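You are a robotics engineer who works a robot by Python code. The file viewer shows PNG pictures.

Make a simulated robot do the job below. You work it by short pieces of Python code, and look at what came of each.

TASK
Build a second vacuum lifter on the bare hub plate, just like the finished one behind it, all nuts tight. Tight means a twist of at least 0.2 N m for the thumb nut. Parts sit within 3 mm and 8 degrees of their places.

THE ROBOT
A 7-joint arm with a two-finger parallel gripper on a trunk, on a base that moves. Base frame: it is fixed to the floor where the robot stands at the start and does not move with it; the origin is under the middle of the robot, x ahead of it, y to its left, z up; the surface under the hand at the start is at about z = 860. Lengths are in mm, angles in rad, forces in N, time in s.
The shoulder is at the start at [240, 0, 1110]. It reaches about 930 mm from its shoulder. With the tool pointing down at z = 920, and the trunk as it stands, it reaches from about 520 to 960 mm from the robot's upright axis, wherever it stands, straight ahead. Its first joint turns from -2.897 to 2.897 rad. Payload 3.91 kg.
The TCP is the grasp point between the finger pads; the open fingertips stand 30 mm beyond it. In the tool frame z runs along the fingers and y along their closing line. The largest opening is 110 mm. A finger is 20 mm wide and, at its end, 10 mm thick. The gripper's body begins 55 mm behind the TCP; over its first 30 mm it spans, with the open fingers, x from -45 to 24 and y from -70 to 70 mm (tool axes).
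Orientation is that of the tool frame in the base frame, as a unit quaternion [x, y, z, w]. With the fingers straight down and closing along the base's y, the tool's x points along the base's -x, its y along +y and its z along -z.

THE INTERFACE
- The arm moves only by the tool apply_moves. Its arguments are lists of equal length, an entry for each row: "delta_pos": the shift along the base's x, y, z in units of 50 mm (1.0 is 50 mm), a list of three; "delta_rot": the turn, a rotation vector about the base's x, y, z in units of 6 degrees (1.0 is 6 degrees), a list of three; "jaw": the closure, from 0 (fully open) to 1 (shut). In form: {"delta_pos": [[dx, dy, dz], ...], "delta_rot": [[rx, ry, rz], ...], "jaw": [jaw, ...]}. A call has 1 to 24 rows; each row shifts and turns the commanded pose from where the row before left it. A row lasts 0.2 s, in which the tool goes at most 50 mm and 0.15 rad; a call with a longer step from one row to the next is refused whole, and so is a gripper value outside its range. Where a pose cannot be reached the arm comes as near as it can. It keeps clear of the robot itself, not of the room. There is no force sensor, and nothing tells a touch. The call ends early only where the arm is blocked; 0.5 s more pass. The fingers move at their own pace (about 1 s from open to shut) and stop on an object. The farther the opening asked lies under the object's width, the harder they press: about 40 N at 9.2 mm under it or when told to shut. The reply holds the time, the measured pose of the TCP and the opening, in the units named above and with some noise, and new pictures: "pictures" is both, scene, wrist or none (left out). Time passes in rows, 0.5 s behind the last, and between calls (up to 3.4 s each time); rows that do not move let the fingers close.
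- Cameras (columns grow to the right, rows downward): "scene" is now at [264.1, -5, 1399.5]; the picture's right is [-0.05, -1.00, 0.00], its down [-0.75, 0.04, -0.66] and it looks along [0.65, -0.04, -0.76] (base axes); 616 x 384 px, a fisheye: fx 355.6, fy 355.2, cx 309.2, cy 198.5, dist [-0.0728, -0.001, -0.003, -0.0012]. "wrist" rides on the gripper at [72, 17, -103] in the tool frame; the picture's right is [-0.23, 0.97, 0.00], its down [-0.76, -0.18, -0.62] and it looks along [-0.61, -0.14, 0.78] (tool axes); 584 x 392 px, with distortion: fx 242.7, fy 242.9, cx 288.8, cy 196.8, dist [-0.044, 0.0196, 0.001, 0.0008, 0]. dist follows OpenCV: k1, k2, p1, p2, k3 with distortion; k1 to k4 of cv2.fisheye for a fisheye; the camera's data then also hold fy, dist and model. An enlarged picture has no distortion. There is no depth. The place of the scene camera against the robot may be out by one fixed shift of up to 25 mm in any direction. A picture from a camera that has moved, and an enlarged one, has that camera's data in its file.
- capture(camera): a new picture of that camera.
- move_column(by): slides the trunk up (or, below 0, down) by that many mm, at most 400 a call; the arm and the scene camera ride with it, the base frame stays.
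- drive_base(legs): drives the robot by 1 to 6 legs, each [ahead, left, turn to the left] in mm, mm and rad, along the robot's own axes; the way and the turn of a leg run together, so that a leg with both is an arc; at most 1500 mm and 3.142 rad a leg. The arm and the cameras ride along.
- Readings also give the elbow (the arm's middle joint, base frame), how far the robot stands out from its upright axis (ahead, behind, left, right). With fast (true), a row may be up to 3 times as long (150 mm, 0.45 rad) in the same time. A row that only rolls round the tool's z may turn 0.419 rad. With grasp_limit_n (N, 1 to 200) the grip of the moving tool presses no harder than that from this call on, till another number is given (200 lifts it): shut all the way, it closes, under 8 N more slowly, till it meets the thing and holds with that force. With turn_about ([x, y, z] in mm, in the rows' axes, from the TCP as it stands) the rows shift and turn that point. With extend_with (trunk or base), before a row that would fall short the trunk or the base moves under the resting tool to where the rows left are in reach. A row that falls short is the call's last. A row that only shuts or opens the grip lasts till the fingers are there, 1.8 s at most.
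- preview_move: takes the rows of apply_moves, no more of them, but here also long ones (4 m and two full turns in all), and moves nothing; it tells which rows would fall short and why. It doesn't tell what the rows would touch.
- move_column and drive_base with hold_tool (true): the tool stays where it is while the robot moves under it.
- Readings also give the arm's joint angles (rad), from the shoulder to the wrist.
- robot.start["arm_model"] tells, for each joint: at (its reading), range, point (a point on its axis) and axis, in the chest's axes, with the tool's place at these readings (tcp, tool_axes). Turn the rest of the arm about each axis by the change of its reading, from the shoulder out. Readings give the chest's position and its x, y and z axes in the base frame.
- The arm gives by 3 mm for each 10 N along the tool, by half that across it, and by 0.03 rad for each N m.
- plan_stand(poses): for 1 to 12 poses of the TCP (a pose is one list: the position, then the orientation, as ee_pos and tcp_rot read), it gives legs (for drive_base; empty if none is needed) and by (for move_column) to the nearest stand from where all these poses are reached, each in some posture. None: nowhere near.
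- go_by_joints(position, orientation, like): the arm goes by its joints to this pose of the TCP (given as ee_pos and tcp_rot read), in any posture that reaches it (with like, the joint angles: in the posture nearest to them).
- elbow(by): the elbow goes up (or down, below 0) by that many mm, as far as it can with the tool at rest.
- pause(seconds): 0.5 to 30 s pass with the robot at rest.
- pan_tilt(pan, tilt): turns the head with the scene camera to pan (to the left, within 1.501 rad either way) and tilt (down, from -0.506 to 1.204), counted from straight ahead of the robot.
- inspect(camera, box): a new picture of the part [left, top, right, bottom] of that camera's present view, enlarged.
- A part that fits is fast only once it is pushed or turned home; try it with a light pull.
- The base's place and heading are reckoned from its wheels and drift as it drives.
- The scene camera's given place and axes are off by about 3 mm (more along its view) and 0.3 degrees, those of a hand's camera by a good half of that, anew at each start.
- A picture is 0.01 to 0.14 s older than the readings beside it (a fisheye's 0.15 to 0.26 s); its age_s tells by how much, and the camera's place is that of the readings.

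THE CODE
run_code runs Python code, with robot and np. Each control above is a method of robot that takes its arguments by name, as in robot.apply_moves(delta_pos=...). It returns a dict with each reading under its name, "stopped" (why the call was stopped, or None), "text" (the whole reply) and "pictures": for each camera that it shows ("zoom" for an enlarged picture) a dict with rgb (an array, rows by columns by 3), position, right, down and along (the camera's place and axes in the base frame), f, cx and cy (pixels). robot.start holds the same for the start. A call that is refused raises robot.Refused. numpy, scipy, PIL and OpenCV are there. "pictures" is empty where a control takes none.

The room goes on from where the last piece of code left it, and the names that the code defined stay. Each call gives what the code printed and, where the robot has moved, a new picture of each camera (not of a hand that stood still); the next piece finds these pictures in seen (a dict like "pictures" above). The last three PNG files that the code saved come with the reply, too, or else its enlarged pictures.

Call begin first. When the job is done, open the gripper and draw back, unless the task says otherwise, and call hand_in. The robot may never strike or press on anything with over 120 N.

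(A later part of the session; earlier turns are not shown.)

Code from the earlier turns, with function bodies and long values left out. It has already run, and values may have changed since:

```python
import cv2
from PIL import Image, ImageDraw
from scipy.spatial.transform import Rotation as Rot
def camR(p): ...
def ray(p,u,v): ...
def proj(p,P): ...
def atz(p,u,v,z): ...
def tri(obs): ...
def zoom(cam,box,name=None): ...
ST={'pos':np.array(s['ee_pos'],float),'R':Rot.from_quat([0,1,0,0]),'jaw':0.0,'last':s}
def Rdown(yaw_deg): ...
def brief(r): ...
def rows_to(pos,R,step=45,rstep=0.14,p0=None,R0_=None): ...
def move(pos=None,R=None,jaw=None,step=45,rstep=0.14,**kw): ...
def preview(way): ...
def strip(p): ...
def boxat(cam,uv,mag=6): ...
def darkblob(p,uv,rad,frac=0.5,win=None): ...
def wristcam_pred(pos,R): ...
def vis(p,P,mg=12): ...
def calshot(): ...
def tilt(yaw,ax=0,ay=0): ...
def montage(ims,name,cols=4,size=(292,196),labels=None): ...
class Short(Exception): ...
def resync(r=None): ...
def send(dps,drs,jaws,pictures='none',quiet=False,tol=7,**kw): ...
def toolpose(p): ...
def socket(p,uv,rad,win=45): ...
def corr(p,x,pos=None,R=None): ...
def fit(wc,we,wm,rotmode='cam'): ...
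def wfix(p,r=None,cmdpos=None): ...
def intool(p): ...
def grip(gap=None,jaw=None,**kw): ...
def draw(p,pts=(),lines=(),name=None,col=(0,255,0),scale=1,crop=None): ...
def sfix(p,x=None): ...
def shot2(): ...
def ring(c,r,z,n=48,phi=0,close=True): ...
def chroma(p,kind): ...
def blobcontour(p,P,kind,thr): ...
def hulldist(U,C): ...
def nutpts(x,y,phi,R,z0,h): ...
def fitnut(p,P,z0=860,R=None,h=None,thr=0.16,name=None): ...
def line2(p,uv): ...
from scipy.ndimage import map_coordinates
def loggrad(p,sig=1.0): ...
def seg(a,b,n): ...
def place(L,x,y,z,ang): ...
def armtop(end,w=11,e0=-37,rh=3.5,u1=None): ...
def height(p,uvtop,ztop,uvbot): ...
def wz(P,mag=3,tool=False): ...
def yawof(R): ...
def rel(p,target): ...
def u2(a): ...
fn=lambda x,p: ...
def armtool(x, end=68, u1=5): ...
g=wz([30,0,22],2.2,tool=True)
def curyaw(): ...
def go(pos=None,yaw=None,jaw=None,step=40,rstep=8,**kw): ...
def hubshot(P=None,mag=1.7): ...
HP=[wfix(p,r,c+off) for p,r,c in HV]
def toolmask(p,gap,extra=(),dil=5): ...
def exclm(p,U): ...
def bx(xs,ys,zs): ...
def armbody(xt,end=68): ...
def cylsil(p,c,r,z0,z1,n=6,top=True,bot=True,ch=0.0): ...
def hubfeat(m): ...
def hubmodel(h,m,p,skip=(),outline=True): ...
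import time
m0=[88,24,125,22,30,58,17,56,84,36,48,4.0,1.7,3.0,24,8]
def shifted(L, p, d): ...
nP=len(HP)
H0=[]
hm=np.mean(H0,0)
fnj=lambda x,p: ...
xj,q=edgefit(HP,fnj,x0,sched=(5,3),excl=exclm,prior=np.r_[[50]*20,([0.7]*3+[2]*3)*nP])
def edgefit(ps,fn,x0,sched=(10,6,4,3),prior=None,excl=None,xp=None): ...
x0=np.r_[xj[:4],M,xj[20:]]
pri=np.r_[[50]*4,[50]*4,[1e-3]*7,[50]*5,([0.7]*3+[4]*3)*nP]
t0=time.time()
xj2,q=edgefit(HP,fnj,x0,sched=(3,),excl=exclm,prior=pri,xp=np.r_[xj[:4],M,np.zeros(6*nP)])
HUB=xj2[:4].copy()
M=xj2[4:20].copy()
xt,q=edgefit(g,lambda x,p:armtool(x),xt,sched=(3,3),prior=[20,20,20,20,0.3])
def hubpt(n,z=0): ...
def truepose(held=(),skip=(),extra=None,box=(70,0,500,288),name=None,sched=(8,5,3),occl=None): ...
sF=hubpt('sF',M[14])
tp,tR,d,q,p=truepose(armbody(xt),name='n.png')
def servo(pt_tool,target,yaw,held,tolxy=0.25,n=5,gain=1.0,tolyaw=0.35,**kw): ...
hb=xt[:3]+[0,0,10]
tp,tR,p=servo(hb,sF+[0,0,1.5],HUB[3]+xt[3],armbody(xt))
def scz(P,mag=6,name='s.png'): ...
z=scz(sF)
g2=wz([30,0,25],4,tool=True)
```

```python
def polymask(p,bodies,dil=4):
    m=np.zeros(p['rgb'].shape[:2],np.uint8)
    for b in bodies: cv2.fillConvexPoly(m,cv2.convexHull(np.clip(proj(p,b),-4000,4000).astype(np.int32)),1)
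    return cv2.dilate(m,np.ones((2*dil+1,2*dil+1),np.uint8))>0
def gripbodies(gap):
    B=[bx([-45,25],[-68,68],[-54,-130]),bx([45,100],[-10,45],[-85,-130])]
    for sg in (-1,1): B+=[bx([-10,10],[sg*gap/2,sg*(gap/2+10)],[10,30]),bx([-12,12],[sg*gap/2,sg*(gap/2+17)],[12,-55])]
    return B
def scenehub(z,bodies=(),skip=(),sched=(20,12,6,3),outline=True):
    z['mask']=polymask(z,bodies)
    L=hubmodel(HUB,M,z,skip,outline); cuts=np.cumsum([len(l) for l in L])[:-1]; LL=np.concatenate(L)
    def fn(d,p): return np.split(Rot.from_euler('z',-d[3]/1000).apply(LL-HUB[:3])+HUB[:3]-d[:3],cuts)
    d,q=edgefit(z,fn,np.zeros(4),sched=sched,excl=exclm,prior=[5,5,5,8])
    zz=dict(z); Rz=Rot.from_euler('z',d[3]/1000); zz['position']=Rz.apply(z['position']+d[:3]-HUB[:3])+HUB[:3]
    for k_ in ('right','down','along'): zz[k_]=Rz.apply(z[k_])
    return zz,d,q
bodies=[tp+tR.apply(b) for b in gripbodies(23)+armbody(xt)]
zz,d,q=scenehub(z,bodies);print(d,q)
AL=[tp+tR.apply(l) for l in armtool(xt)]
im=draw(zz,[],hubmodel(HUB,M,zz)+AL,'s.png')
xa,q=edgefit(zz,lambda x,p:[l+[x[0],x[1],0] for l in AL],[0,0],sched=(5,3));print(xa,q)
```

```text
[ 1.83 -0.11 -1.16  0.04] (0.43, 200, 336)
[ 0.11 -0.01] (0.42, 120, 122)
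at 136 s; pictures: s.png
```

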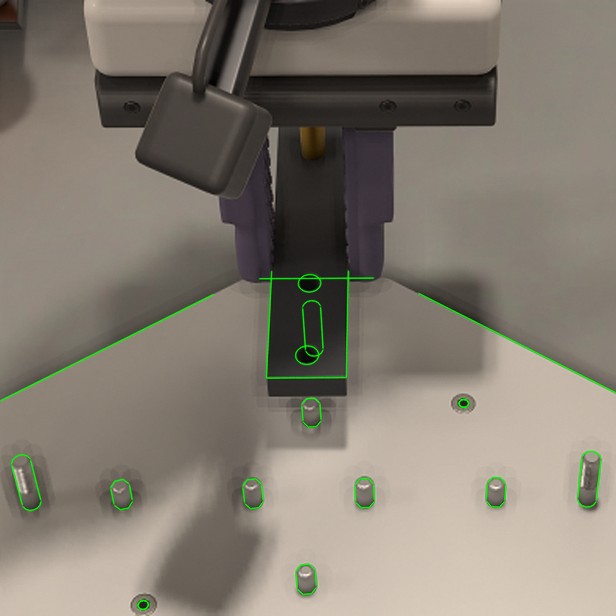

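```python
def inhand_arm(x0,name=None):
    g=wz([30,0,22],2.2,tool=True)
    xx,q=edgefit(g,lambda x,p:armtool(x),x0,sched=(8,4,3),prior=[20,20,20,20,1.0])
    if name: draw(g,[],armtool(xx),name)
    print(' inhand',xx,q); return xx
move(ST['pos']+[0,0,-6],step=2)
tp,tR,d,q,p=truepose(armbody(xt)); print('hole-stud',tp+tR.apply(hb)-sF); inhand_arm(xt)
```

```text
t137.2 pos [704.5  11.8 922.3] err [ 0.68  1.48 -1.27] roterr [-0.12  0.34 -0.09] gap 22.9 q [-1.08  1.55  1.52  2.01  1.57  1.62  2.21] elb [462.2, 277.5, 1108.8] 
hole-stud [ 0.22  0.09 -4.17]
 inhand [16.42  0.12 22.84 -0.05 -0.64] (0.22, 120, 122)
at 137 s; pictures: scene, wrist, 260_zoom.png, 262_zoom.png
```

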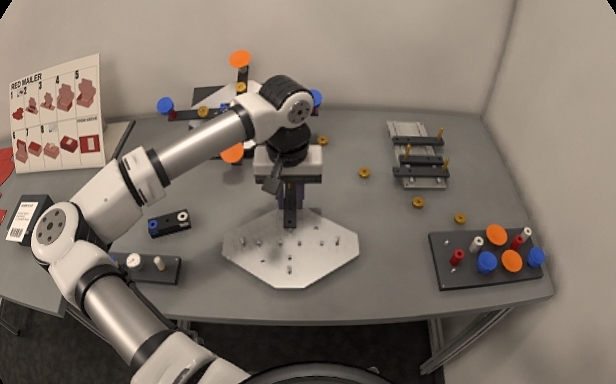

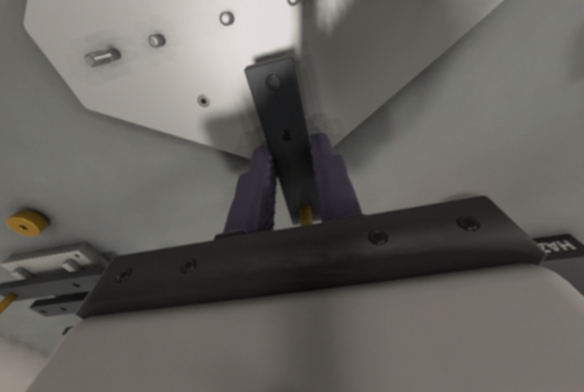

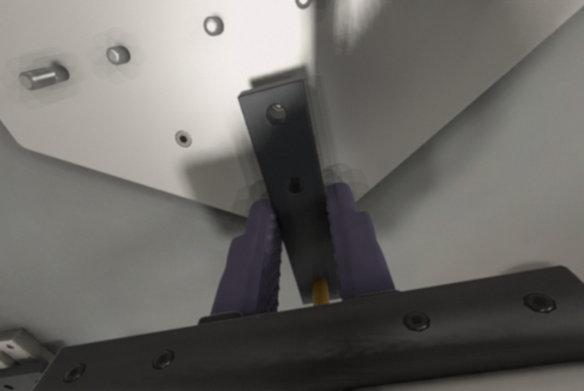

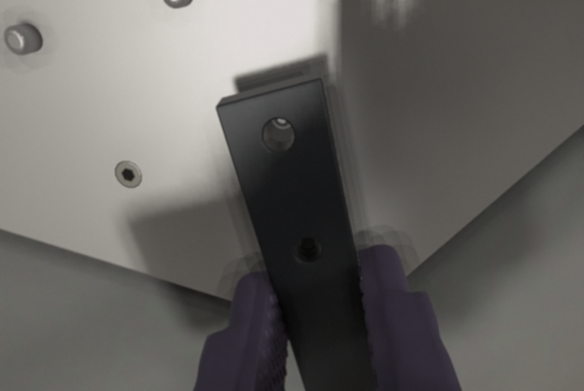

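```python
sF0=hubpt('sF',0)
move(ST['pos']+[-0.2,-0.1,-8],step=2)
tp,tR,d,q,p=truepose(armbody(xt)); print('hole-stud',tp+tR.apply(hb)-sF0,'pin',tp+tR.apply(hb+[28,0,0])-hubpt('pF',0))
move(ST['pos']+[0,0,-5],step=2)
tp,tR,d,q,p=truepose(armbody(xt)); print('hole-stud',tp+tR.apply(hb)-sF0,'pin',tp+tR.apply(hb+[28,0,0])-hubpt('pF',0))
h=(tp+tR.apply(hb)-sF0)[2]
if h<6:
    move(ST['pos']+[0,0,-h-0.8],step=1.5)
    tp,tR,d,q,p=truepose(armbody(xt)); print('hole-stud',tp+tR.apply(hb)-sF0); inhand_arm(xt,'n.png')
z=scz(sF)
```

```text
t138.6 pos [704.8  10.7 916.1] err [1.18 0.48 0.53] roterr [-0.    0.23 -0.09] gap 22.9 q [-1.08  1.54  1.54  2.01  1.58  1.61  2.21] elb [462.2, 276.1, 1108.0] 
hole-stud [-0.32 -0.53  9.56] pin [-0.32 -0.53  9.63]
t139.3 pos [704.9  10.2 913.5] err [ 1.28 -0.02  2.93] roterr [-0.    0.23 -0.09] gap 22.9 q [-1.08  1.54  1.54  2.01  1.58  1.61  2.21] elb [462.9, 278.9, 1104.4] 
hole-stud [-0.3  -0.53  8.07] pin [-0.3  -0.52  8.15]
at 139 s; pictures: scene, wrist, s.png
```

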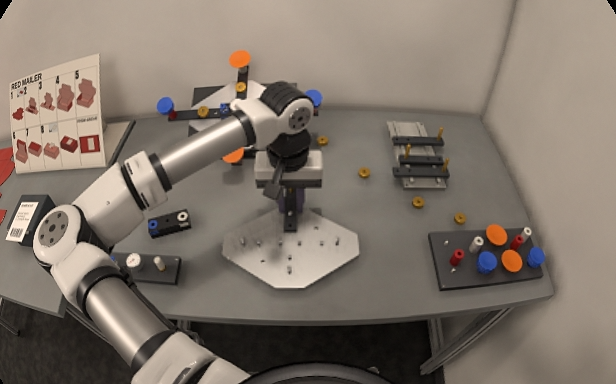

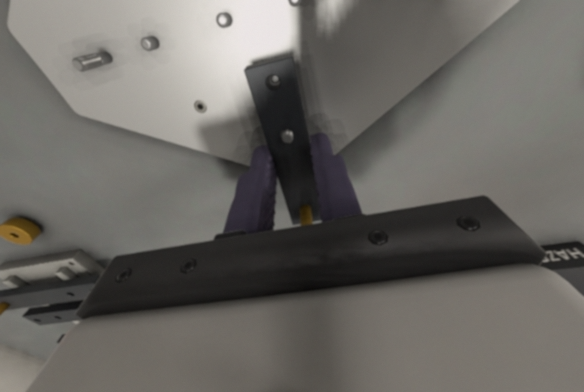

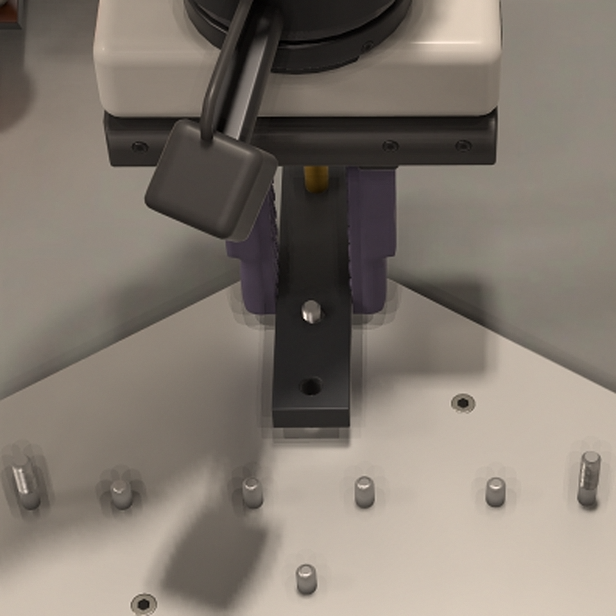

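```python
move(ST['pos']+[0.3,0.6,2],step=2)
for i in range(6):
    tp,tR,d,q,p=truepose(armbody(xt)); e=tp+tR.apply(hb)-sF0; print('hole-stud',e,'pin',tp+tR.apply(hb+[28,0,0])-hubpt('pF',0))
    if e[2]<0.6: break
    move(ST['pos']+[-e[0]*0.8,-e[1]*0.8,-min(2.5,e[2]+0.3)],step=2)
inhand_arm(xt,'n.png')
z=scz(sF)
```

```text
t140.2 pos [704.5  12.3 911.8] err [ 0.58  1.48 -0.77] roterr [-0.12  0.34 -0.09] gap 22.9 q [-1.08  1.54  1.54  2.01  1.59  1.61  2.21] elb [461.7, 279.0, 1103.8] 
hole-stud [-0.11  0.42  7.18] pin [-0.11  0.42  7.29]
t140.9 pos [705.2  10.9 910.2] err [1.19 0.42 0.13] roterr [-0.11  0.23 -0.09] gap 22.9 q [-1.08  1.53  1.55  2.01  1.59  1.61  2.21] elb [460.7, 278.9, 1105.9] 
hole-stud [-0.14  0.38  4.29] pin [-0.14  0.39  4.36]
t141.6 pos [704.4  10.8 907.8] err [0.28 0.62 0.23] roterr [-0.    0.23 -0.2 ] gap 22.9 q [-1.08  1.53  1.55  2.01  1.59  1.61  2.21] elb [462.9, 276.7, 1101.3] 
hole-stud [ 0.52 -0.4   2.39] pin [ 0.52 -0.38  2.47]
t142.5 pos [705.1  10.7 904.1] err [ 1.4   0.2  -0.97] roterr [-0.12  0.34 -0.09] gap 22.9 q [-1.08  1.53  1.56  2.01  1.6   1.6   2.21] elb [460.8, 280.6, 1100.1] 
hole-stud [-0.18  0.38 -0.02] pin [-0.18  0.37  0.06]
 inhand [16.34  0.03 23.26 -0.09 -0.74] (0.39, 119, 122)
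at 142 s; pictures: scene, wrist, n.png, s.png
```

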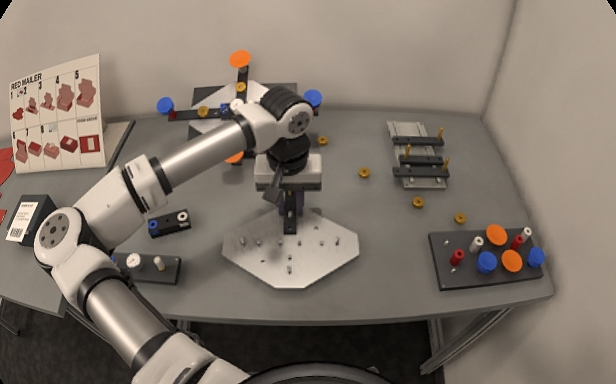

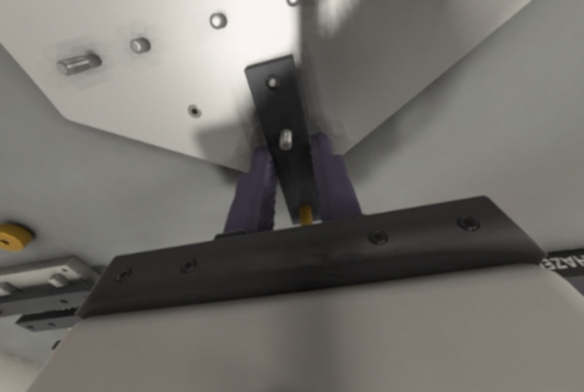

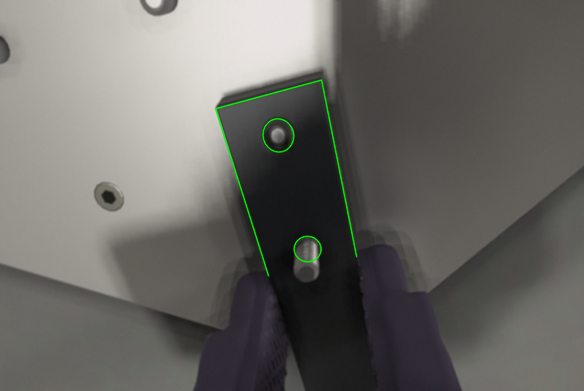

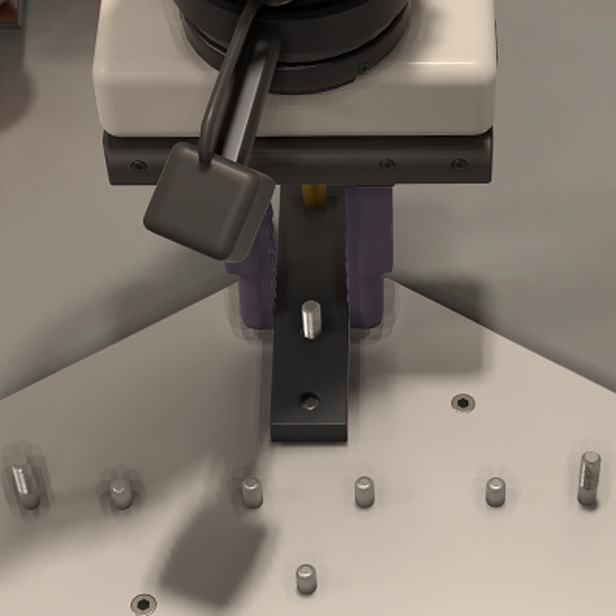

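```python
move(ST['pos']+[0.1,-0.2,-2],step=2)
tp,tR,d,q,p=truepose(armbody(xt)); print('hole-stud',tp+tR.apply(hb)-sF0)
grip(40)
move(ST['pos']+[0,0,30],step=10); move(ST['pos']+[0,0,50],step=25)
z=scz(sF)
DONE=[]  # occluding bodies on the hub
ARMS={'F':('sF',0,68),'N':('sN',180,68),'L':('sL',90,94),'R':('sR',-90,94)}
def armworld(k):
    n,a,end=ARMS[k]; c=hubpt(n); return place([bx([-36.5,end],[-12,12],[0,10]),bx([end-16,end-8],[-4,4],[10,50])],c[0],c[1],c[2],HUB[3]+a)
DONE+=armworld('F')
go([800,-200,1010],140)
preview([([910,-285,1000],Rdown(205)),([910,-285,990],Rdown(272)),([910,-285,912],Rdown(272))])
```

```text
t143.0 pos [705.   10.9 904.1] err [1.2  0.6  1.03] roterr [-0.    0.11 -0.09] gap 22.9 q [-1.08  1.53  1.56  2.01  1.6   1.6   2.21] elb [460.8, 280.6, 1100.1] 
hole-stud [-0.16  0.28 -0.82]
t143.8 pos [704.3  11.3 903.4] err [0.5  1.   0.33] roterr [-0.    0.11 -0.09] gap 39.9 q [-1.09  1.53  1.56  2.01  1.61  1.6   2.21] elb [460.8, 280.6, 1100.1] 
t144.9 pos [705.   10.1 934.8] err [ 1.2  -0.2   1.73] roterr [-0.    0.11 -0.09] gap 40.0 q [-1.08  1.57  1.51  2.01  1.55  1.63  2.21] elb [460.0, 275.9, 1117.1] 
t145.7 pos [704.2   8.2 983.7] err [ 0.4  -2.1   0.63] roterr [-0.    0.11 -0.09] gap 40.0 q [-1.07  1.63  1.42  1.99  1.45  1.69  2.21] elb [462.1, 272.9, 1144.4] 
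t149.7 pos [ 800.2 -200.6 1009.8] err [ 0.2 -0.6 -0.2] roterr [0.08 0.22 0.12] gap 40.0 q [-0.44  1.82  1.57  1.49  1.32  1.59 -0.35] elb [593.0, 93.7, 1201.2] 
every row is in reach
at 150 s; pictures: scene, wrist, s.png
```

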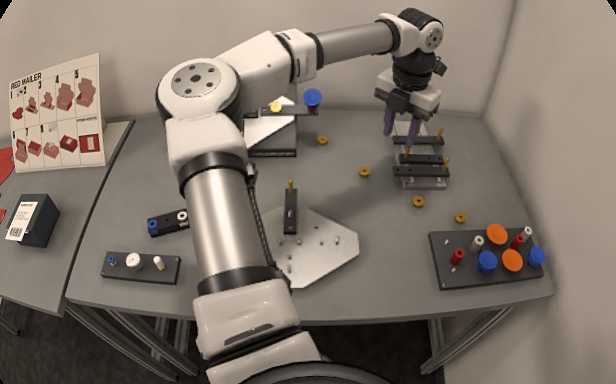

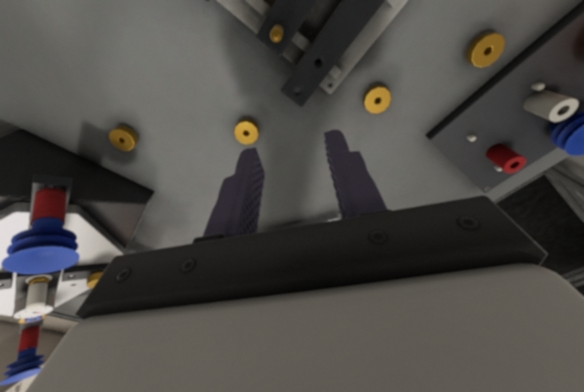

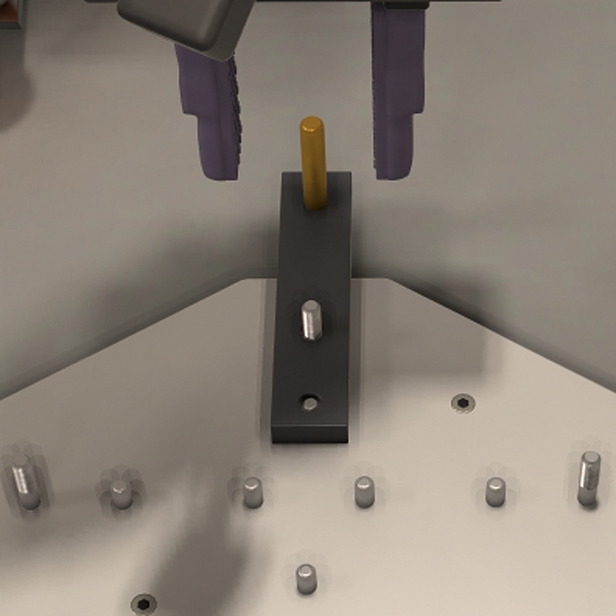

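```python
def fitarm(guess,end,z=891,sched=(22,14,8,4,3),name='n.png',mag=2.0):
    p=wz([guess[0],guess[1],z],mag); p['mask']=toolmask(p,ST['last']['finger_gap'])
    fn=lambda x,p:place(armtop(end,12,-36.5,3.5,u1=end-25),x[0],x[1],x[2],x[3])
    x,q=edgefit(p,fn,[guess[0],guess[1],z,guess[3]],sched=sched,excl=exclm,prior=[10,10,0.3,10]); print('arm',x,q,'tp',p['tp'],'yaw %.2f'%yawof(p['tR']))
    if name: draw(p,[],fn(x,p),name)
    return x,p
go([900,-270,1000],215)
go([910,-278,985],271,jaw=1-40/110)
x,p=fitarm([910,-260,0,-89],94)
```

```text
t152.2 pos [ 901.5 -270.4  999.4] err [ 1.5 -0.4 -0.6] roterr [-0.   -0.    0.17] gap 40.0 q [-0.03  1.78  1.74  0.81  1.3   1.6  -1.37] elb [615.6, -43.9, 1181.0] 
t153.9 pos [ 910.1 -277.3  984.8] err [ 0.1  0.7 -0.2] roterr [-0.08  0.08  0.46] gap 40.0 q [ 0.03  1.77  1.8   0.69  1.27  1.58 -2.3 ] elb [612.4, -70.5, 1176.3] 
arm [ 909.84 -259.94  891.06  -87.22] (0.37, 118, 122) tp [ 910.3  -277.65  985.02] yaw -88.62
at 154 s; pictures: scene, wrist, n.png
```

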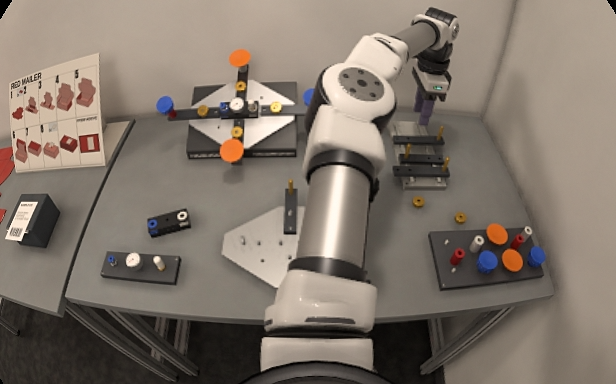

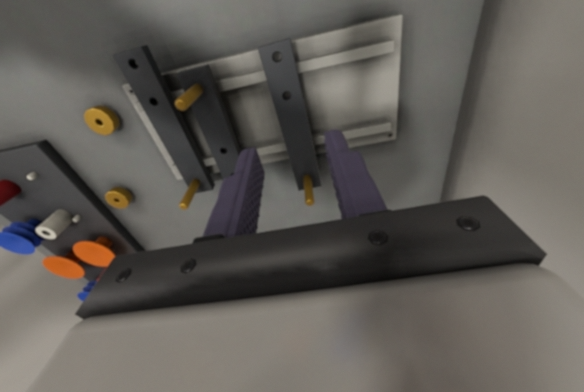

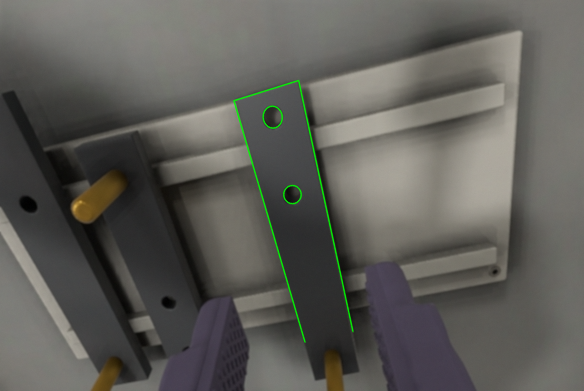

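```python
def pick_arm(x,p,end,u=18,gap=40):
    y0=curyaw(); yw=lambda a:y0+((a-y0+180)%360-180)
    go(rel(p,np.array([x[0],x[1],938])+u*u2(x[3])),yw(x[3]),jaw=1-gap/110,step=15)
    x,p=fitarm(x,end,sched=(14,8,4,3),name=None)
    go(rel(p,np.array([x[0],x[1],913])+u*u2(x[3])),curyaw()+((x[3]-yawof(p['tR'])+180)%360-180),step=8)
    r=grip(jaw=1,grasp_limit_n=40); assert 21<r['finger_gap']<25
    move(ST['pos']+[0,0,15],step=5,quiet=True); move(ST['pos']+[0,0,70],step=20)
    g=wz([30,0,22],2.2,tool=True)
    xt,q=edgefit(g,lambda x,p:armtool(x),[u,0,22.5,0,0],sched=(16,10,5,3),prior=[20,20,0.5,20,0.3]);print('inhand',xt,q)
    return xt
def over_arm(k,xt,yaw):
    n,a,end=ARMS[k]; S=hubpt(n,M[14]); hb=xt[:3]+[0,0,10]; R=Rdown(yaw+HUB[3])
    go(S-R.apply(hb)+[0,0,70],yaw+HUB[3]); go(S-R.apply(hb)+[0,0,6],step=15)
    tp,tR,p=servo(hb,S+[0,0,2.0],HUB[3]+a+xt[3],armbody(xt,end),occl=DONE,skip=SKIP,name='n.png',gain=0.85)
    z=scz(S,name=None); zz,d,q=scenehub(z,[tp+tR.apply(b) for b in gripbodies(23)+armbody(xt,end)]+DONE,SKIP)
    AL=[tp+tR.apply(l) for l in armtool(xt)]; draw(zz,[],hubmodel(HUB,M,zz,SKIP)+AL,'s.png')
    zz['mask']=polymask(zz,[tp+tR.apply(b) for b in gripbodies(23)],2)
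    print('scene',d,q,edgefit(zz,lambda x,p:[l+[x[0],x[1],0] for l in AL],[0,0],sched=(5,3),excl=exclm))
SKIP=['sF','pF']
xt=pick_arm(x,p,94,u=22)
go([780,-200,1000],270)
over_arm('R',xt,270)
```

```text
t155.2 pos [ 910.1 -281.9  938. ] err [-0.51  0.36  0.02] roterr [-0.09  0.24 -0.03] gap 40.0 q [ 0.04  1.71  1.82  0.71  1.29  1.52 -2.34] elb [617.2, -69.0, 1152.5] 
arm [ 909.45 -260.42  891.27  -87.42] (0.48, 122, 122) tp [ 910.71 -282.18  938.07] yaw -87.20
t156.5 pos [ 909.6 -281.4  912.9] err [-0.74  1.08 -0.01] roterr [-0.08  0.08  0.19] gap 40.0 q [ 0.03  1.67  1.83  0.72  1.31  1.48 -2.35] elb [617.6, -67.0, 1142.0] 
t157.2 pos [ 909.6 -281.3  912.9] err [-0.74  1.18 -0.01] roterr [-0.08  0.08  0.19] gap 23.4 q [ 0.03  1.67  1.83  0.72  1.31  1.48 -2.35] elb [617.6, -67.0, 1142.0] 
t159.3 pos [ 910.3 -280.9  998.3] err [-0.04  1.58  0.39] roterr [-0.08  0.08  0.19] gap 23.4 q [ 0.06  1.78  1.79  0.65  1.27  1.61 -2.31] elb [613.0, -79.8, 1181.0] 
inhand [22.84  0.31 22.56  0.45  0.18] (0.32, 110, 122)
t160.6 pos [ 780.6 -199.6 1000.6] err [0.6 0.4 0.6] roterr [ 0.24 -0.08  0.16] gap 23.4 q [-0.47  1.92  1.68  1.58  1.23  1.47 -2.65] elb [580.0, 98.4, 1232.2] 
t162.2 pos [ 630.6  -96.8 1000.5] err [-0.38  0.76  2.74] roterr [ 0.16  0.   -0.13] gap 23.4 q [-0.95  1.93  1.48  2.2   1.23  1.44 -2.81] elb [484.1, 229.1, 1245.2] 
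t163.8 pos [631.2 -98.3 932.7] err [ 0.22 -0.74 -1.06] roterr [ 0.16  0.   -0.13] gap 23.4 q [-0.92  1.85  1.64  2.24  1.38  1.35 -2.86] elb [500.5, 231.9, 1211.8] 
 e [ 0.09  1.64 -3.54] yaw 0.70 tilt [0.03 0.25] d [-0.78 -1.48 -0.28  1.32 -0.51 -0.81] (0.15, 55, 296)
 e [ 0.09 -0.48 -1.27] yaw -0.30 tilt [0.02 0.31] d [-0.26 -0.42  0.08  1.72 -0.48 -1.08] (0.17, 55, 296)
 e [ 0.07 -0.07 -0.4 ] yaw -0.30 tilt [-0.01  0.3 ] d [-0.26 -0.71 -0.34  1.37 -0.63 -0.87] (0.2, 55, 296)
scene [ 3.72 -0.11 -3.18 -6.42] (0.44, 108, 296) (array([ 1.  , -0.03]), (0.39, 112, 122))
at 165 s; pictures: scene, wrist, n.png, s.png
```

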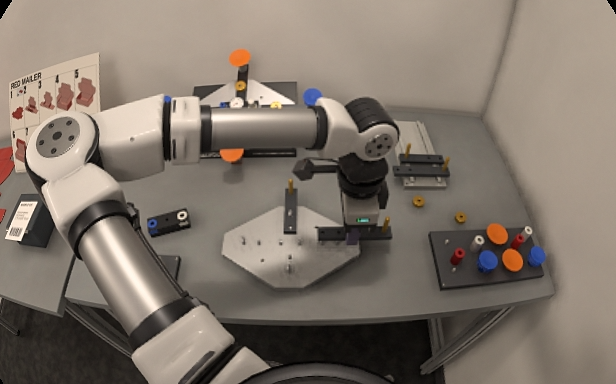

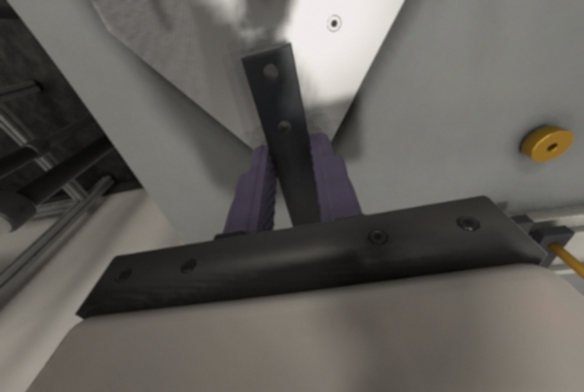

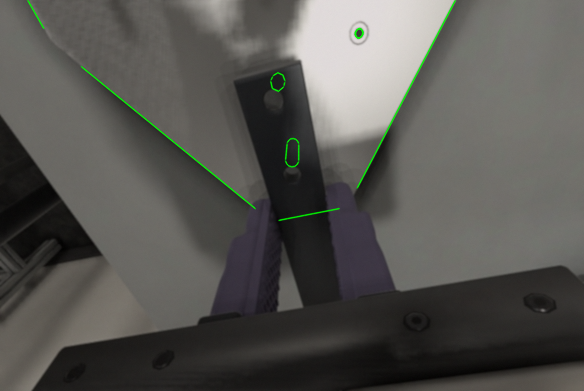

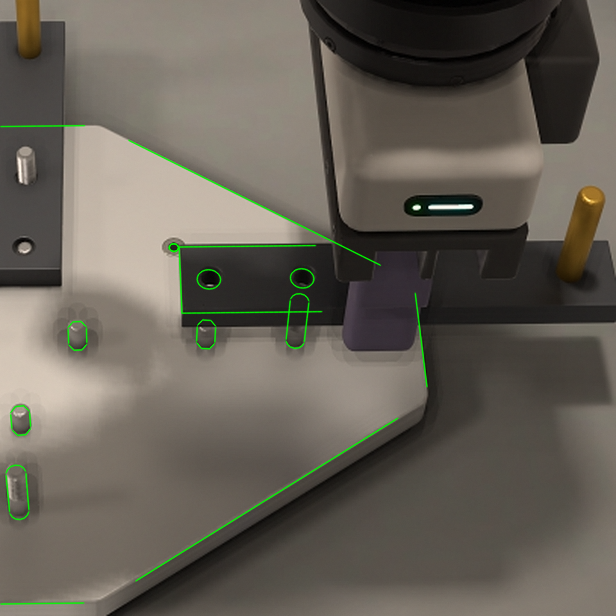

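```python
def lower(pt_tool,seat,held,stepz=3.0,maxlag=4.0,n=18,gain=0.5,done=0.2,**kw):
    """lower a held point to seat, recentring on the way; lag = commanded descent not made"""
    base=None;stuck=0;hist=[]
    for i in range(n):
        tp,tR,d,q,p=truepose(held,**kw); e=tp+tR.apply(pt_tool)-seat
        if base is None: base=tp[2]-ST['pos'][2]
        lag=tp[2]-ST['pos'][2]-base
        print(' e',e,'lag %.1f yaw %.2f'%(lag,yawof(tR)),q[:2]); hist.append(e)
        if e[2]<done or (lag>maxlag and e[2]<1.5): return e,lag
        dz=-min(stepz,e[2]+0.6)
        if lag>maxlag:
            stuck+=1; dz=1.0
            if stuck>3: return e,lag
        elif lag>2.2: dz=max(dz,-1.5)
        move(ST['pos']+[-e[0]*gain,-e[1]*gain,dz],step=2,quiet=True)
    return e,lag
hb=xt[:3]+[0,0,10]
e,lag=lower(hb,hubpt('sR'),armbody(xt,94),occl=DONE,skip=SKIP)
inhand_arm(xt,'n.png'); z=scz(hubpt('sR'))
```

```text
e [-0.07  0.07 24.15] lag 0.0 yaw -88.95 (0.2, 55)
 e [ 1.07 -0.13 21.66] lag 0.5 yaw -89.44 (0.17, 56)
 e [ 0.05  0.68 18.07] lag -0.2 yaw -89.41 (0.16, 54)
 e [-0.12  0.73 16.19] lag 0.9 yaw -89.45 (0.21, 54)
 e [-0.13  0.66 12.33] lag 0.1 yaw -89.43 (0.19, 54)
 e [-0.1   0.77  9.19] lag -0.0 yaw -89.43 (0.19, 54)
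 e [-0.13  0.74  6.57] lag 0.3 yaw -89.36 (0.23, 53)
 e [-0.23  0.88  3.6 ] lag 0.1 yaw -89.38 (0.22, 51)
 e [0.08 0.83 1.11] lag 0.6 yaw -89.24 (0.26, 52)
 e [ 0.39  0.92 -0.19] lag 1.1 yaw -89.28 (0.29, 51)
 inhand [21.43  0.31 22.46  0.38 -0.08] (0.22, 118, 122)
at 171 s; pictures: scene, wrist, n.png, s.png
```

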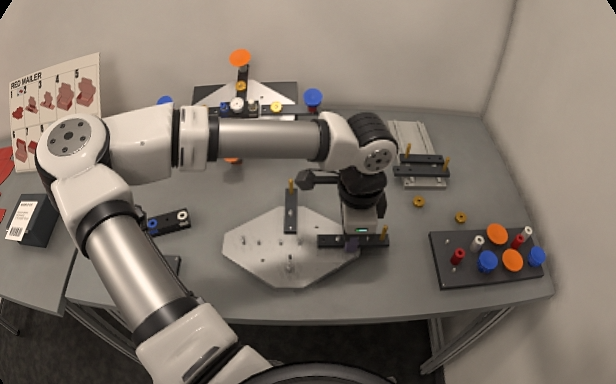

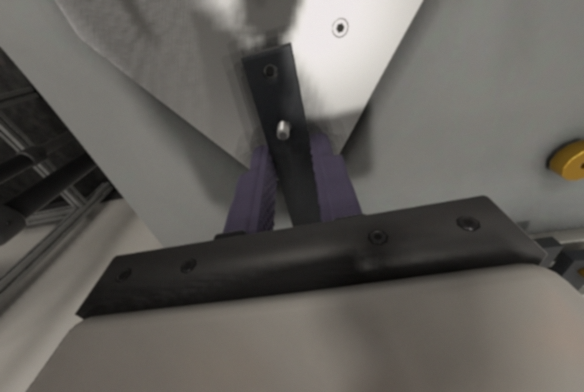

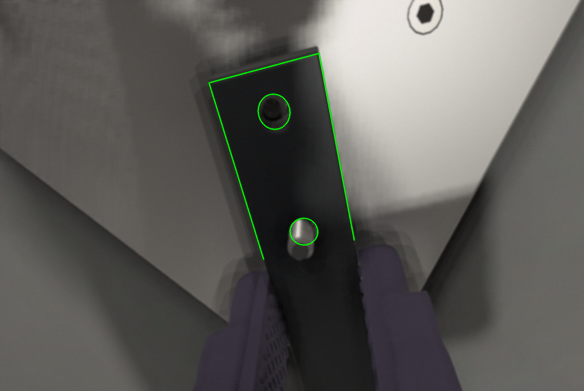

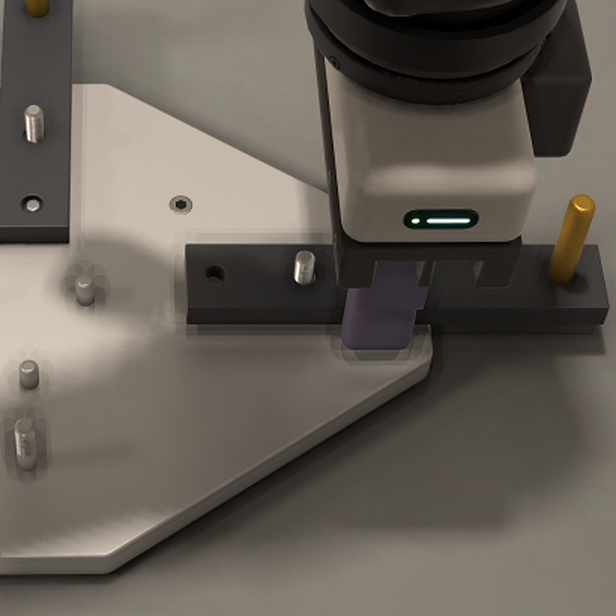

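```python
xt=np.array([21.43,0.31,22.46,0.38,0]);hb=xt[:3]+[0,0,10]
move(ST['pos']+[0,2.2,-2],step=2)
tp,tR,d,q,p=truepose(armbody(xt,94),occl=DONE,skip=SKIP); print('hole-stud',tp+tR.apply(hb)-hubpt('sR'))
grip(40)
move(ST['pos']+[0,0,30],step=10); move(ST['pos']+[0,0,60],step=25)
z=scz(hubpt('sR'))
DONE+=armworld('R'); SKIP+=['sR','pR']
go([780,-230,1000],270)
go([804,-258,985],270,jaw=1-34/110)
x,p=fitarm([804.3,-241,0,-90],94)
```

```text
t172.0 pos [631.3 -96.1 905.4] err [0.24 0.88 3.45] roterr [ 0.41 -0.24 -0.13] gap 23.4 q [-0.9   1.83  1.71  2.24  1.45  1.31 -2.89] elb [502.6, 228.5, 1201.5] 
hole-stud [ 0.34 -0.51 -0.84]
t172.8 pos [631.2 -97.4 904. ] err [ 0.14 -0.42  2.05] roterr [ 0.24 -0.24 -0.13] gap 40.2 q [-0.9   1.83  1.71  2.24  1.46  1.31 -2.89] elb [506.9, 230.3, 1197.5] 
t173.9 pos [630.6 -97.9 933.3] err [-0.46 -0.92  1.35] roterr [ 0.16 -0.32  0.03] gap 40.1 q [-0.92  1.86  1.64  2.24  1.38  1.34 -2.88] elb [501.3, 231.4, 1212.5] 
t175.0 pos [631.4 -98.2 992.2] err [ 0.34 -1.22  0.25] roterr [ 0.24 -0.24  0.03] gap 40.1 q [-0.95  1.92  1.49  2.21  1.25  1.43 -2.83] elb [486.8, 233.6, 1238.8] 
t176.5 pos [ 780.6 -229.4 1000.7] err [0.6 0.6 0.7] roterr [0.41 0.24 0.16] gap 40.1 q [-0.4   1.88  1.66  1.53  1.25  1.51 -2.68] elb [595.3, 77.0, 1219.5] 
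t177.4 pos [ 807.6 -256.2  982.8] err [ 3.6  1.8 -2.2] roterr [ 0.41 -0.08  0.16] gap 34.1 q [-0.29  1.84  1.7   1.39  1.29  1.5  -2.65] elb [604.2, 43.0, 1204.8] 
arm [ 803.65 -241.22  891.22  -89.64] (0.47, 115, 122) tp [ 805.99 -257.27  983.76] yaw -89.94
at 177 s; pictures: scene, wrist, s.png, n.png
```

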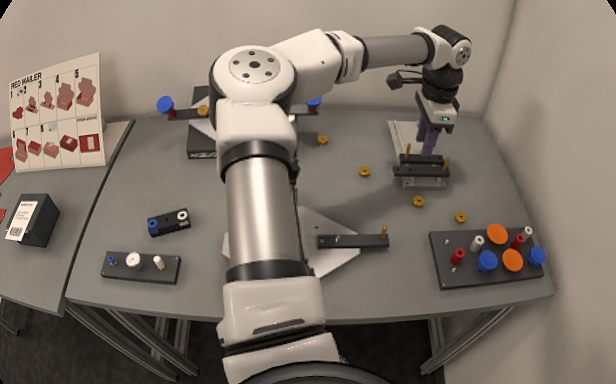

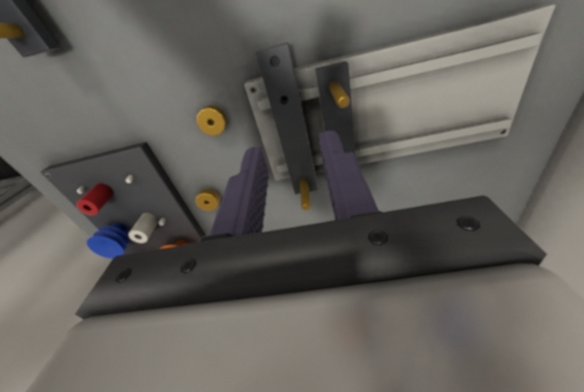

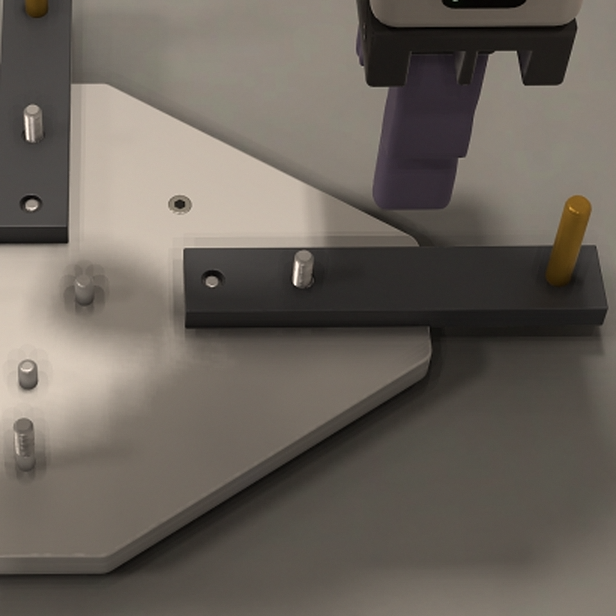

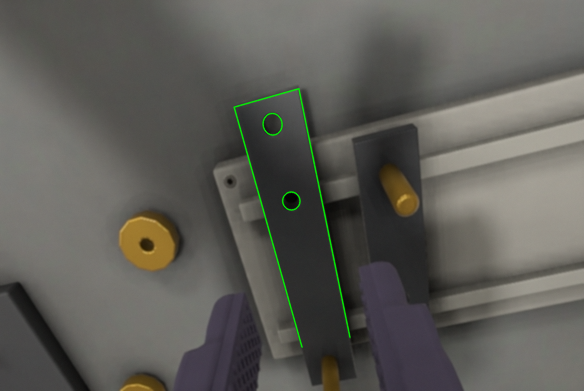

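```python
def pick_arm(x,p,end,u=18,gap=40):
    y0=curyaw(); yw=lambda a:y0+((a-y0+180)%360-180)
    go(rel(p,np.array([x[0],x[1],945])+u*u2(x[3])),yw(x[3]),jaw=1-gap/110,step=15)
    x,p=fitarm(x,end,sched=(14,8,4,3),name=None)
    go(rel(p,np.array([x[0],x[1],926])+u*u2(x[3])),curyaw()+((x[3]-yawof(p['tR'])+180)%360-180),step=8)
    x,p=fitarm(x,end,sched=(14,8,4,3),name=None)
    G=np.array([x[0],x[1],912.5])+u*u2(x[3]); assert np.linalg.norm((G-p['tp'])[:2])<2.5
    go(rel(p,G),step=5)
    r=grip(jaw=1,grasp_limit_n=40); assert 21<r['finger_gap']<25
    move(ST['pos']+[0,0,15],step=5,quiet=True); move(ST['pos']+[0,0,75],step=20)
def held_arm(u):
    g=wz([30,0,22],2.2,tool=True); g['mask']=toolmask(g,23,dil=2)
    xt,q=edgefit(g,lambda x,p:armtool(x),[u,0,22.2,0,0],sched=(16,10,5,3),prior=[20,20,0.5,20,0.3],excl=exclm);print('inhand',xt,q)
    draw(g,[],armtool(xt),'g.png'); return xt
pick_arm(x,p,94,u=22,gap=30)
go([720,-100,1010],180); go([640,90,1000],90)
xt=held_arm(22)
over_arm('L',xt,90)
```

```text
t178.4 pos [ 801.9 -264.4  946.7] err [ 0.1  -0.45  0.46] roterr [ 0.08 -0.08 -0.04] gap 30.0 q [-0.28  1.8   1.74  1.42  1.32  1.45 -2.68] elb [608.3, 43.0, 1188.7] 
arm [ 803.46 -242.09  891.02  -89.73] (0.53, 103, 122) tp [ 802.32 -263.99  946.28] yaw -89.64
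t179.3 pos [ 803.4 -264.6  926.7] err [ 0.35 -0.55  0.74] roterr [0.16 0.   0.06] gap 30.0 q [-0.28  1.75  1.74  1.42  1.37  1.43 -2.69] elb [612.2, 38.6, 1175.1] 
arm [ 804.66 -242.06  891.24  -89.82] (0.73, 102, 122) tp [ 803.45 -264.56  926.27] yaw -89.68
t180.3 pos [ 804.7 -264.7  911.7] err [ 0.37 -1.15 -0.49] roterr [0.08 0.08 0.06] gap 30.0 q [-0.27  1.73  1.76  1.41  1.38  1.41 -2.69] elb [611.2, 37.7, 1168.2] 
t180.8 pos [ 804.8 -264.7  911.9] err [ 0.47 -1.15 -0.29] roterr [ 0.08 -0.08  0.06] gap 23.1 q [-0.27  1.73  1.76  1.41  1.38  1.41 -2.69] elb [611.2, 37.7, 1168.2] 
t183.1 pos [ 803.5 -264.8 1003.8] err [-0.83 -1.25  1.61] roterr [ 0.24 -0.08  0.06] gap 23.0 q [-0.28  1.85  1.66  1.37  1.28  1.54 -2.66] elb [603.9, 37.4, 1209.6] 
t185.9 pos [ 719.7 -100.3 1012. ] err [-0.3 -0.3  2. ] roterr [ 0.    0.11 -0.11] gap 23.0 q [-0.81  1.78  1.44  1.9   1.33  1.63 -1.11] elb [528.0, 208.7, 1185.5] 
t188.9 pos [ 639.7   88.9 1002.6] err [-0.3 -1.1  2.6] roterr [-0.24  0.08  0.16] gap 23.0 q [-1.38  1.68  1.37  2.15  1.36  1.68  0.78] elb [365.4, 321.5, 1161.5] 
inhand [23.31  0.26 21.88  0.31  0.05] (0.65, 109, 122)
t189.6 pos [628.6 119.  997.5] err [-1.84  0.4   0.43] roterr [-0.24  0.08  0.19] gap 23.0 q [-1.45  1.66  1.37  2.15  1.38  1.69  0.84] elb [338.6, 328.9, 1155.2] 
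t191.0 pos [630.7 118.2 933.6] err [ 0.26 -0.4   0.53] roterr [-0.16  0.16  0.19] gap 23.0 q [-1.46  1.59  1.51  2.18  1.52  1.61  0.84] elb [340.7, 331.2, 1122.6] 
 e [-0.15  0.67 -5.21] yaw 0.10 tilt [-0.07 -0.22] d [-0.22 -0.17  0.67 -0.44 -0.9   0.26] (0.13, 54, 256)
 e [-0.45  0.72 -0.92] yaw 0.05 tilt [-0.03 -0.23] d [ 0.11 -0.59  0.84 -0.54 -1.28  1.2 ] (0.17, 54, 256)
 e [ 0.13  0.07 -0.38] yaw 0.06 tilt [-0.06 -0.17] d [ 0.26 -0.16  0.37 -0.77 -1.59  0.97] (0.12, 54, 256)
scene [ 3.27  0.18 -3.41 -2.42] (0.45, 128, 256) (array([1.33, 0.44]), (0.31, 122, 122))
at 192 s; pictures: scene, wrist, g.png, n.png, s.png
```

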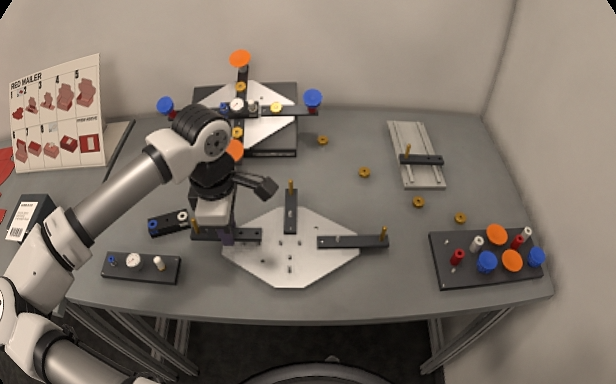

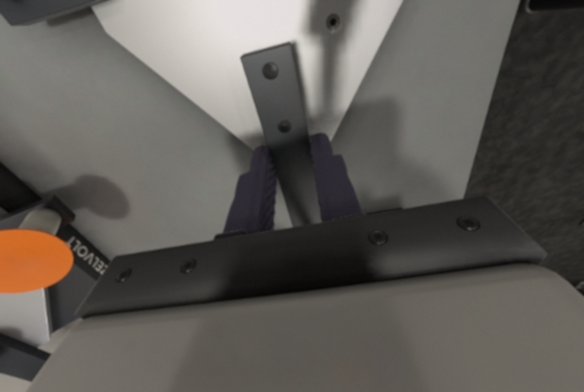

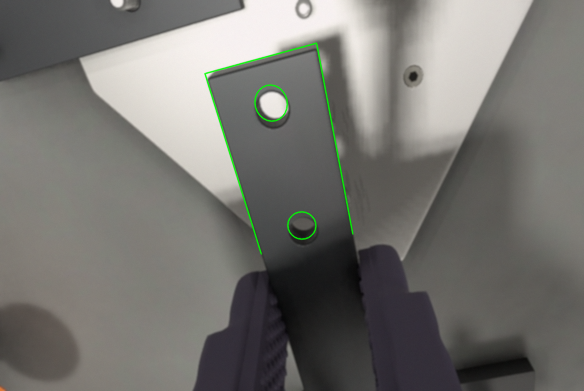

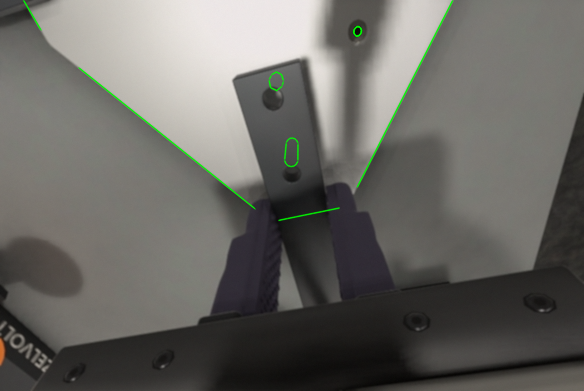

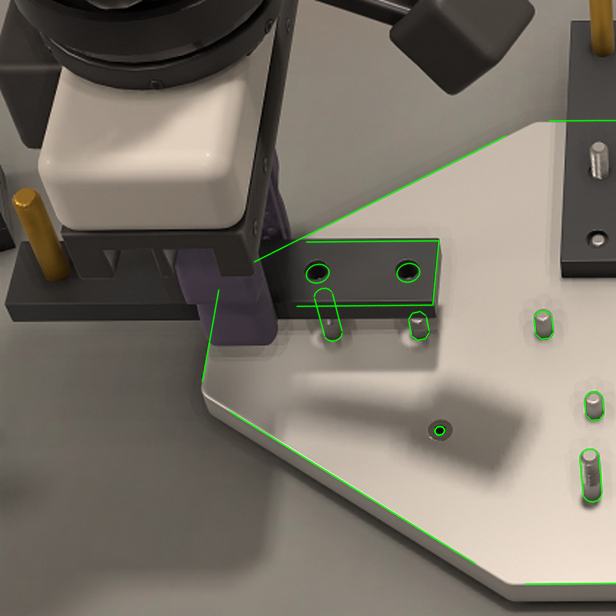

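```python
def armtool2(x,th=10):
    L=armtop(68,12,-36.5,3.5,u1=5)+[seg([-36.5,-11,th],[-36.5,11,th],12)]; R=Rot.from_euler('zy',[x[3],x[4]],degrees=True)
    return [R.apply(np.array(l)*[-1,1,1])+x[:3] for l in L]
def held_arm(u,name='g.png'):
    g=wz([38,0,22],3,tool=True); g['mask']=toolmask(g,23,dil=2); out=[]
    for du in (-2,-1,0,1,2):
        xt,q=edgefit(g,lambda x,p:armtool2(x),[u+du,0.2,22.2,0,0],sched=(6,4,3),prior=[20,20,0.7,20,0.3],excl=exclm); out.append((q[0]/q[1]**3,xt,q))
    out.sort(key=lambda t:t[0]); 
    for o in out: print('  cand',o[1],o[2])
    xt=out[0][1]; draw(g,[],armtool2(xt),name); return xt
xt=held_arm(22); hb=xt[:3]+[0,0,10]
```

```text
cand [20.96 -0.05 23.57  0.03 -0.54] (0.47, 121, 134)
  cand [21.55  0.22 22.33  0.03 -0.48] (0.73, 133, 134)
  cand [22.1   0.33 21.74  0.07  0.12] (0.77, 133, 134)
  cand [22.09  0.33 21.73  0.09  0.09] (0.78, 133, 134)
  cand [22.36  0.26 22.43 -0.15 -0.25] (0.71, 116, 134)
at 192 s; pictures: g.png
```

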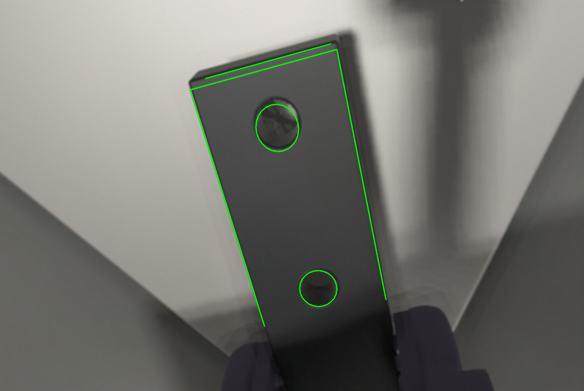

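```python
ga=wz([50,0,22],6,tool=True); gb=wz([22,0,22],6,tool=True)
def enh(im,gam=0.6):
    f=im.astype(np.float32); lo,hi=np.percentile(f,0.5),np.percentile(f,99.5); return (np.clip((f-lo)/(hi-lo),0,1)**gam*255).astype(np.uint8)
Image.fromarray(enh(ga['rgb'])).save('a.png');Image.fromarray(enh(gb['rgb'])).save('b.png')
```

```text
at 192 s; pictures: a.png, b.png
```

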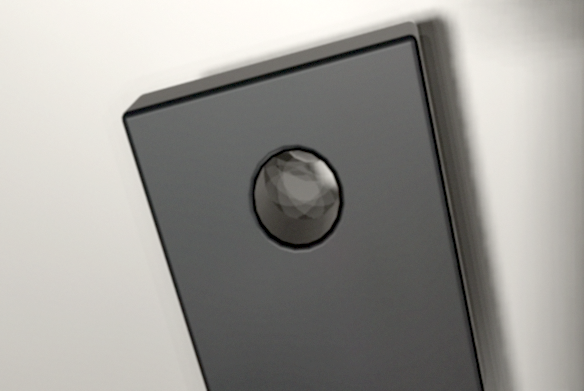

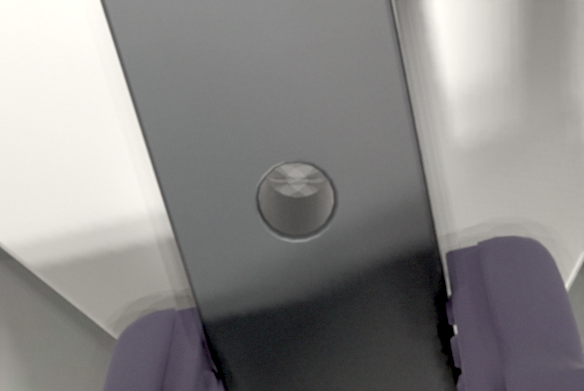

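```python
for zz_ in (21,22,23): 
    a_,b_=atz(ga,298,196,zz_),atz(gb,297,201,zz_); print(a_,b_,np.linalg.norm(a_-b_))
def holes(x): 
    R=Rot.from_euler('z',x[3],degrees=True); return [R.apply(ring((c,0),x[4],0,40))+x[:3] for c in (0,28)]
def held_arm(u,name='g.png'):
    ga=wz([u+28,0,22],6,tool=True); gb=wz([u,0,22],6,tool=True); out=[]
    for du in (-2,-1,0,1,2):
        xx,q=edgefit([ga,gb],lambda x,p:holes(x),[u+du,0.2,22.2,0,3.6],sched=(10,6,4,3),prior=[20,20,0.5,20,0.1],xp=[u,0.2,22.3,0,3.6]); out.append((q[0]/q[1]**3,xx,q))
    out.sort(key=lambda t:t[0])
    for o in out[:3]: print('  cand',o[1],o[2])
    xx=out[0][1]; montage([draw(g_,[],holes(xx)) for g_ in (ga,gb)],name,cols=2,size=(438,294)); return np.r_[xx[:4],0]
xt=held_arm(22); hb=xt[:3]+[0,0,10]
tp,tR,p=servo(hb,hubpt('sL',M[14])+[0,0,1.5],HUB[3]+90+xt[3],armbody(xt,94),occl=DONE,skip=SKIP,gain=0.85)
```

```text
[50.21  0.69 21.  ] [21.95  0.46 21.  ] 28.26464015748509
[50.04  0.57 22.  ] [21.55  0.34 22.  ] 28.4910312138203
[49.87  0.46 23.  ] [21.16  0.23 23.  ] 28.7174222701555
  cand [21.75  0.19 21.55  0.41  3.62] (0.52, 82, 164)
  cand [21.74  0.19 21.56  0.42  3.62] (0.58, 82, 164)
  cand [22.11  0.21 21.15  0.59  3.45] (0.78, 82, 164)
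 e [ 0.07 -1.5  -1.19] yaw 0.16 tilt [-0.06 -0.17] d [ 0.25 -0.15  0.36 -0.8  -1.64  1.08] (0.11, 54, 256)
 e [ 0.48 -0.83 -0.62] yaw 0.12 tilt [-0.08 -0.2 ] d [-0.39 -0.09  0.68 -0.77 -1.46  1.51] (0.19, 55, 256)
 e [ 0.39  0.71 -0.09] yaw 0.18 tilt [-0.09 -0.2 ] d [-0.47 -0.32  0.13 -0.36 -0.84  0.85] (0.14, 53, 256)
 e [-0.3  -0.13  0.51] yaw 0.11 tilt [-0.07 -0.2 ] d [-0.65 -0.96  0.46 -0.44 -1.26  2.13] (0.13, 54, 256)
 e [-0.02 -0.26  0.32] yaw 0.18 tilt [-0.03 -0.23] d [ 0.26 -0.08  0.77 -0.44 -1.51  0.48] (0.15, 53, 256)
at 194 s; pictures: scene, wrist, g.png
```

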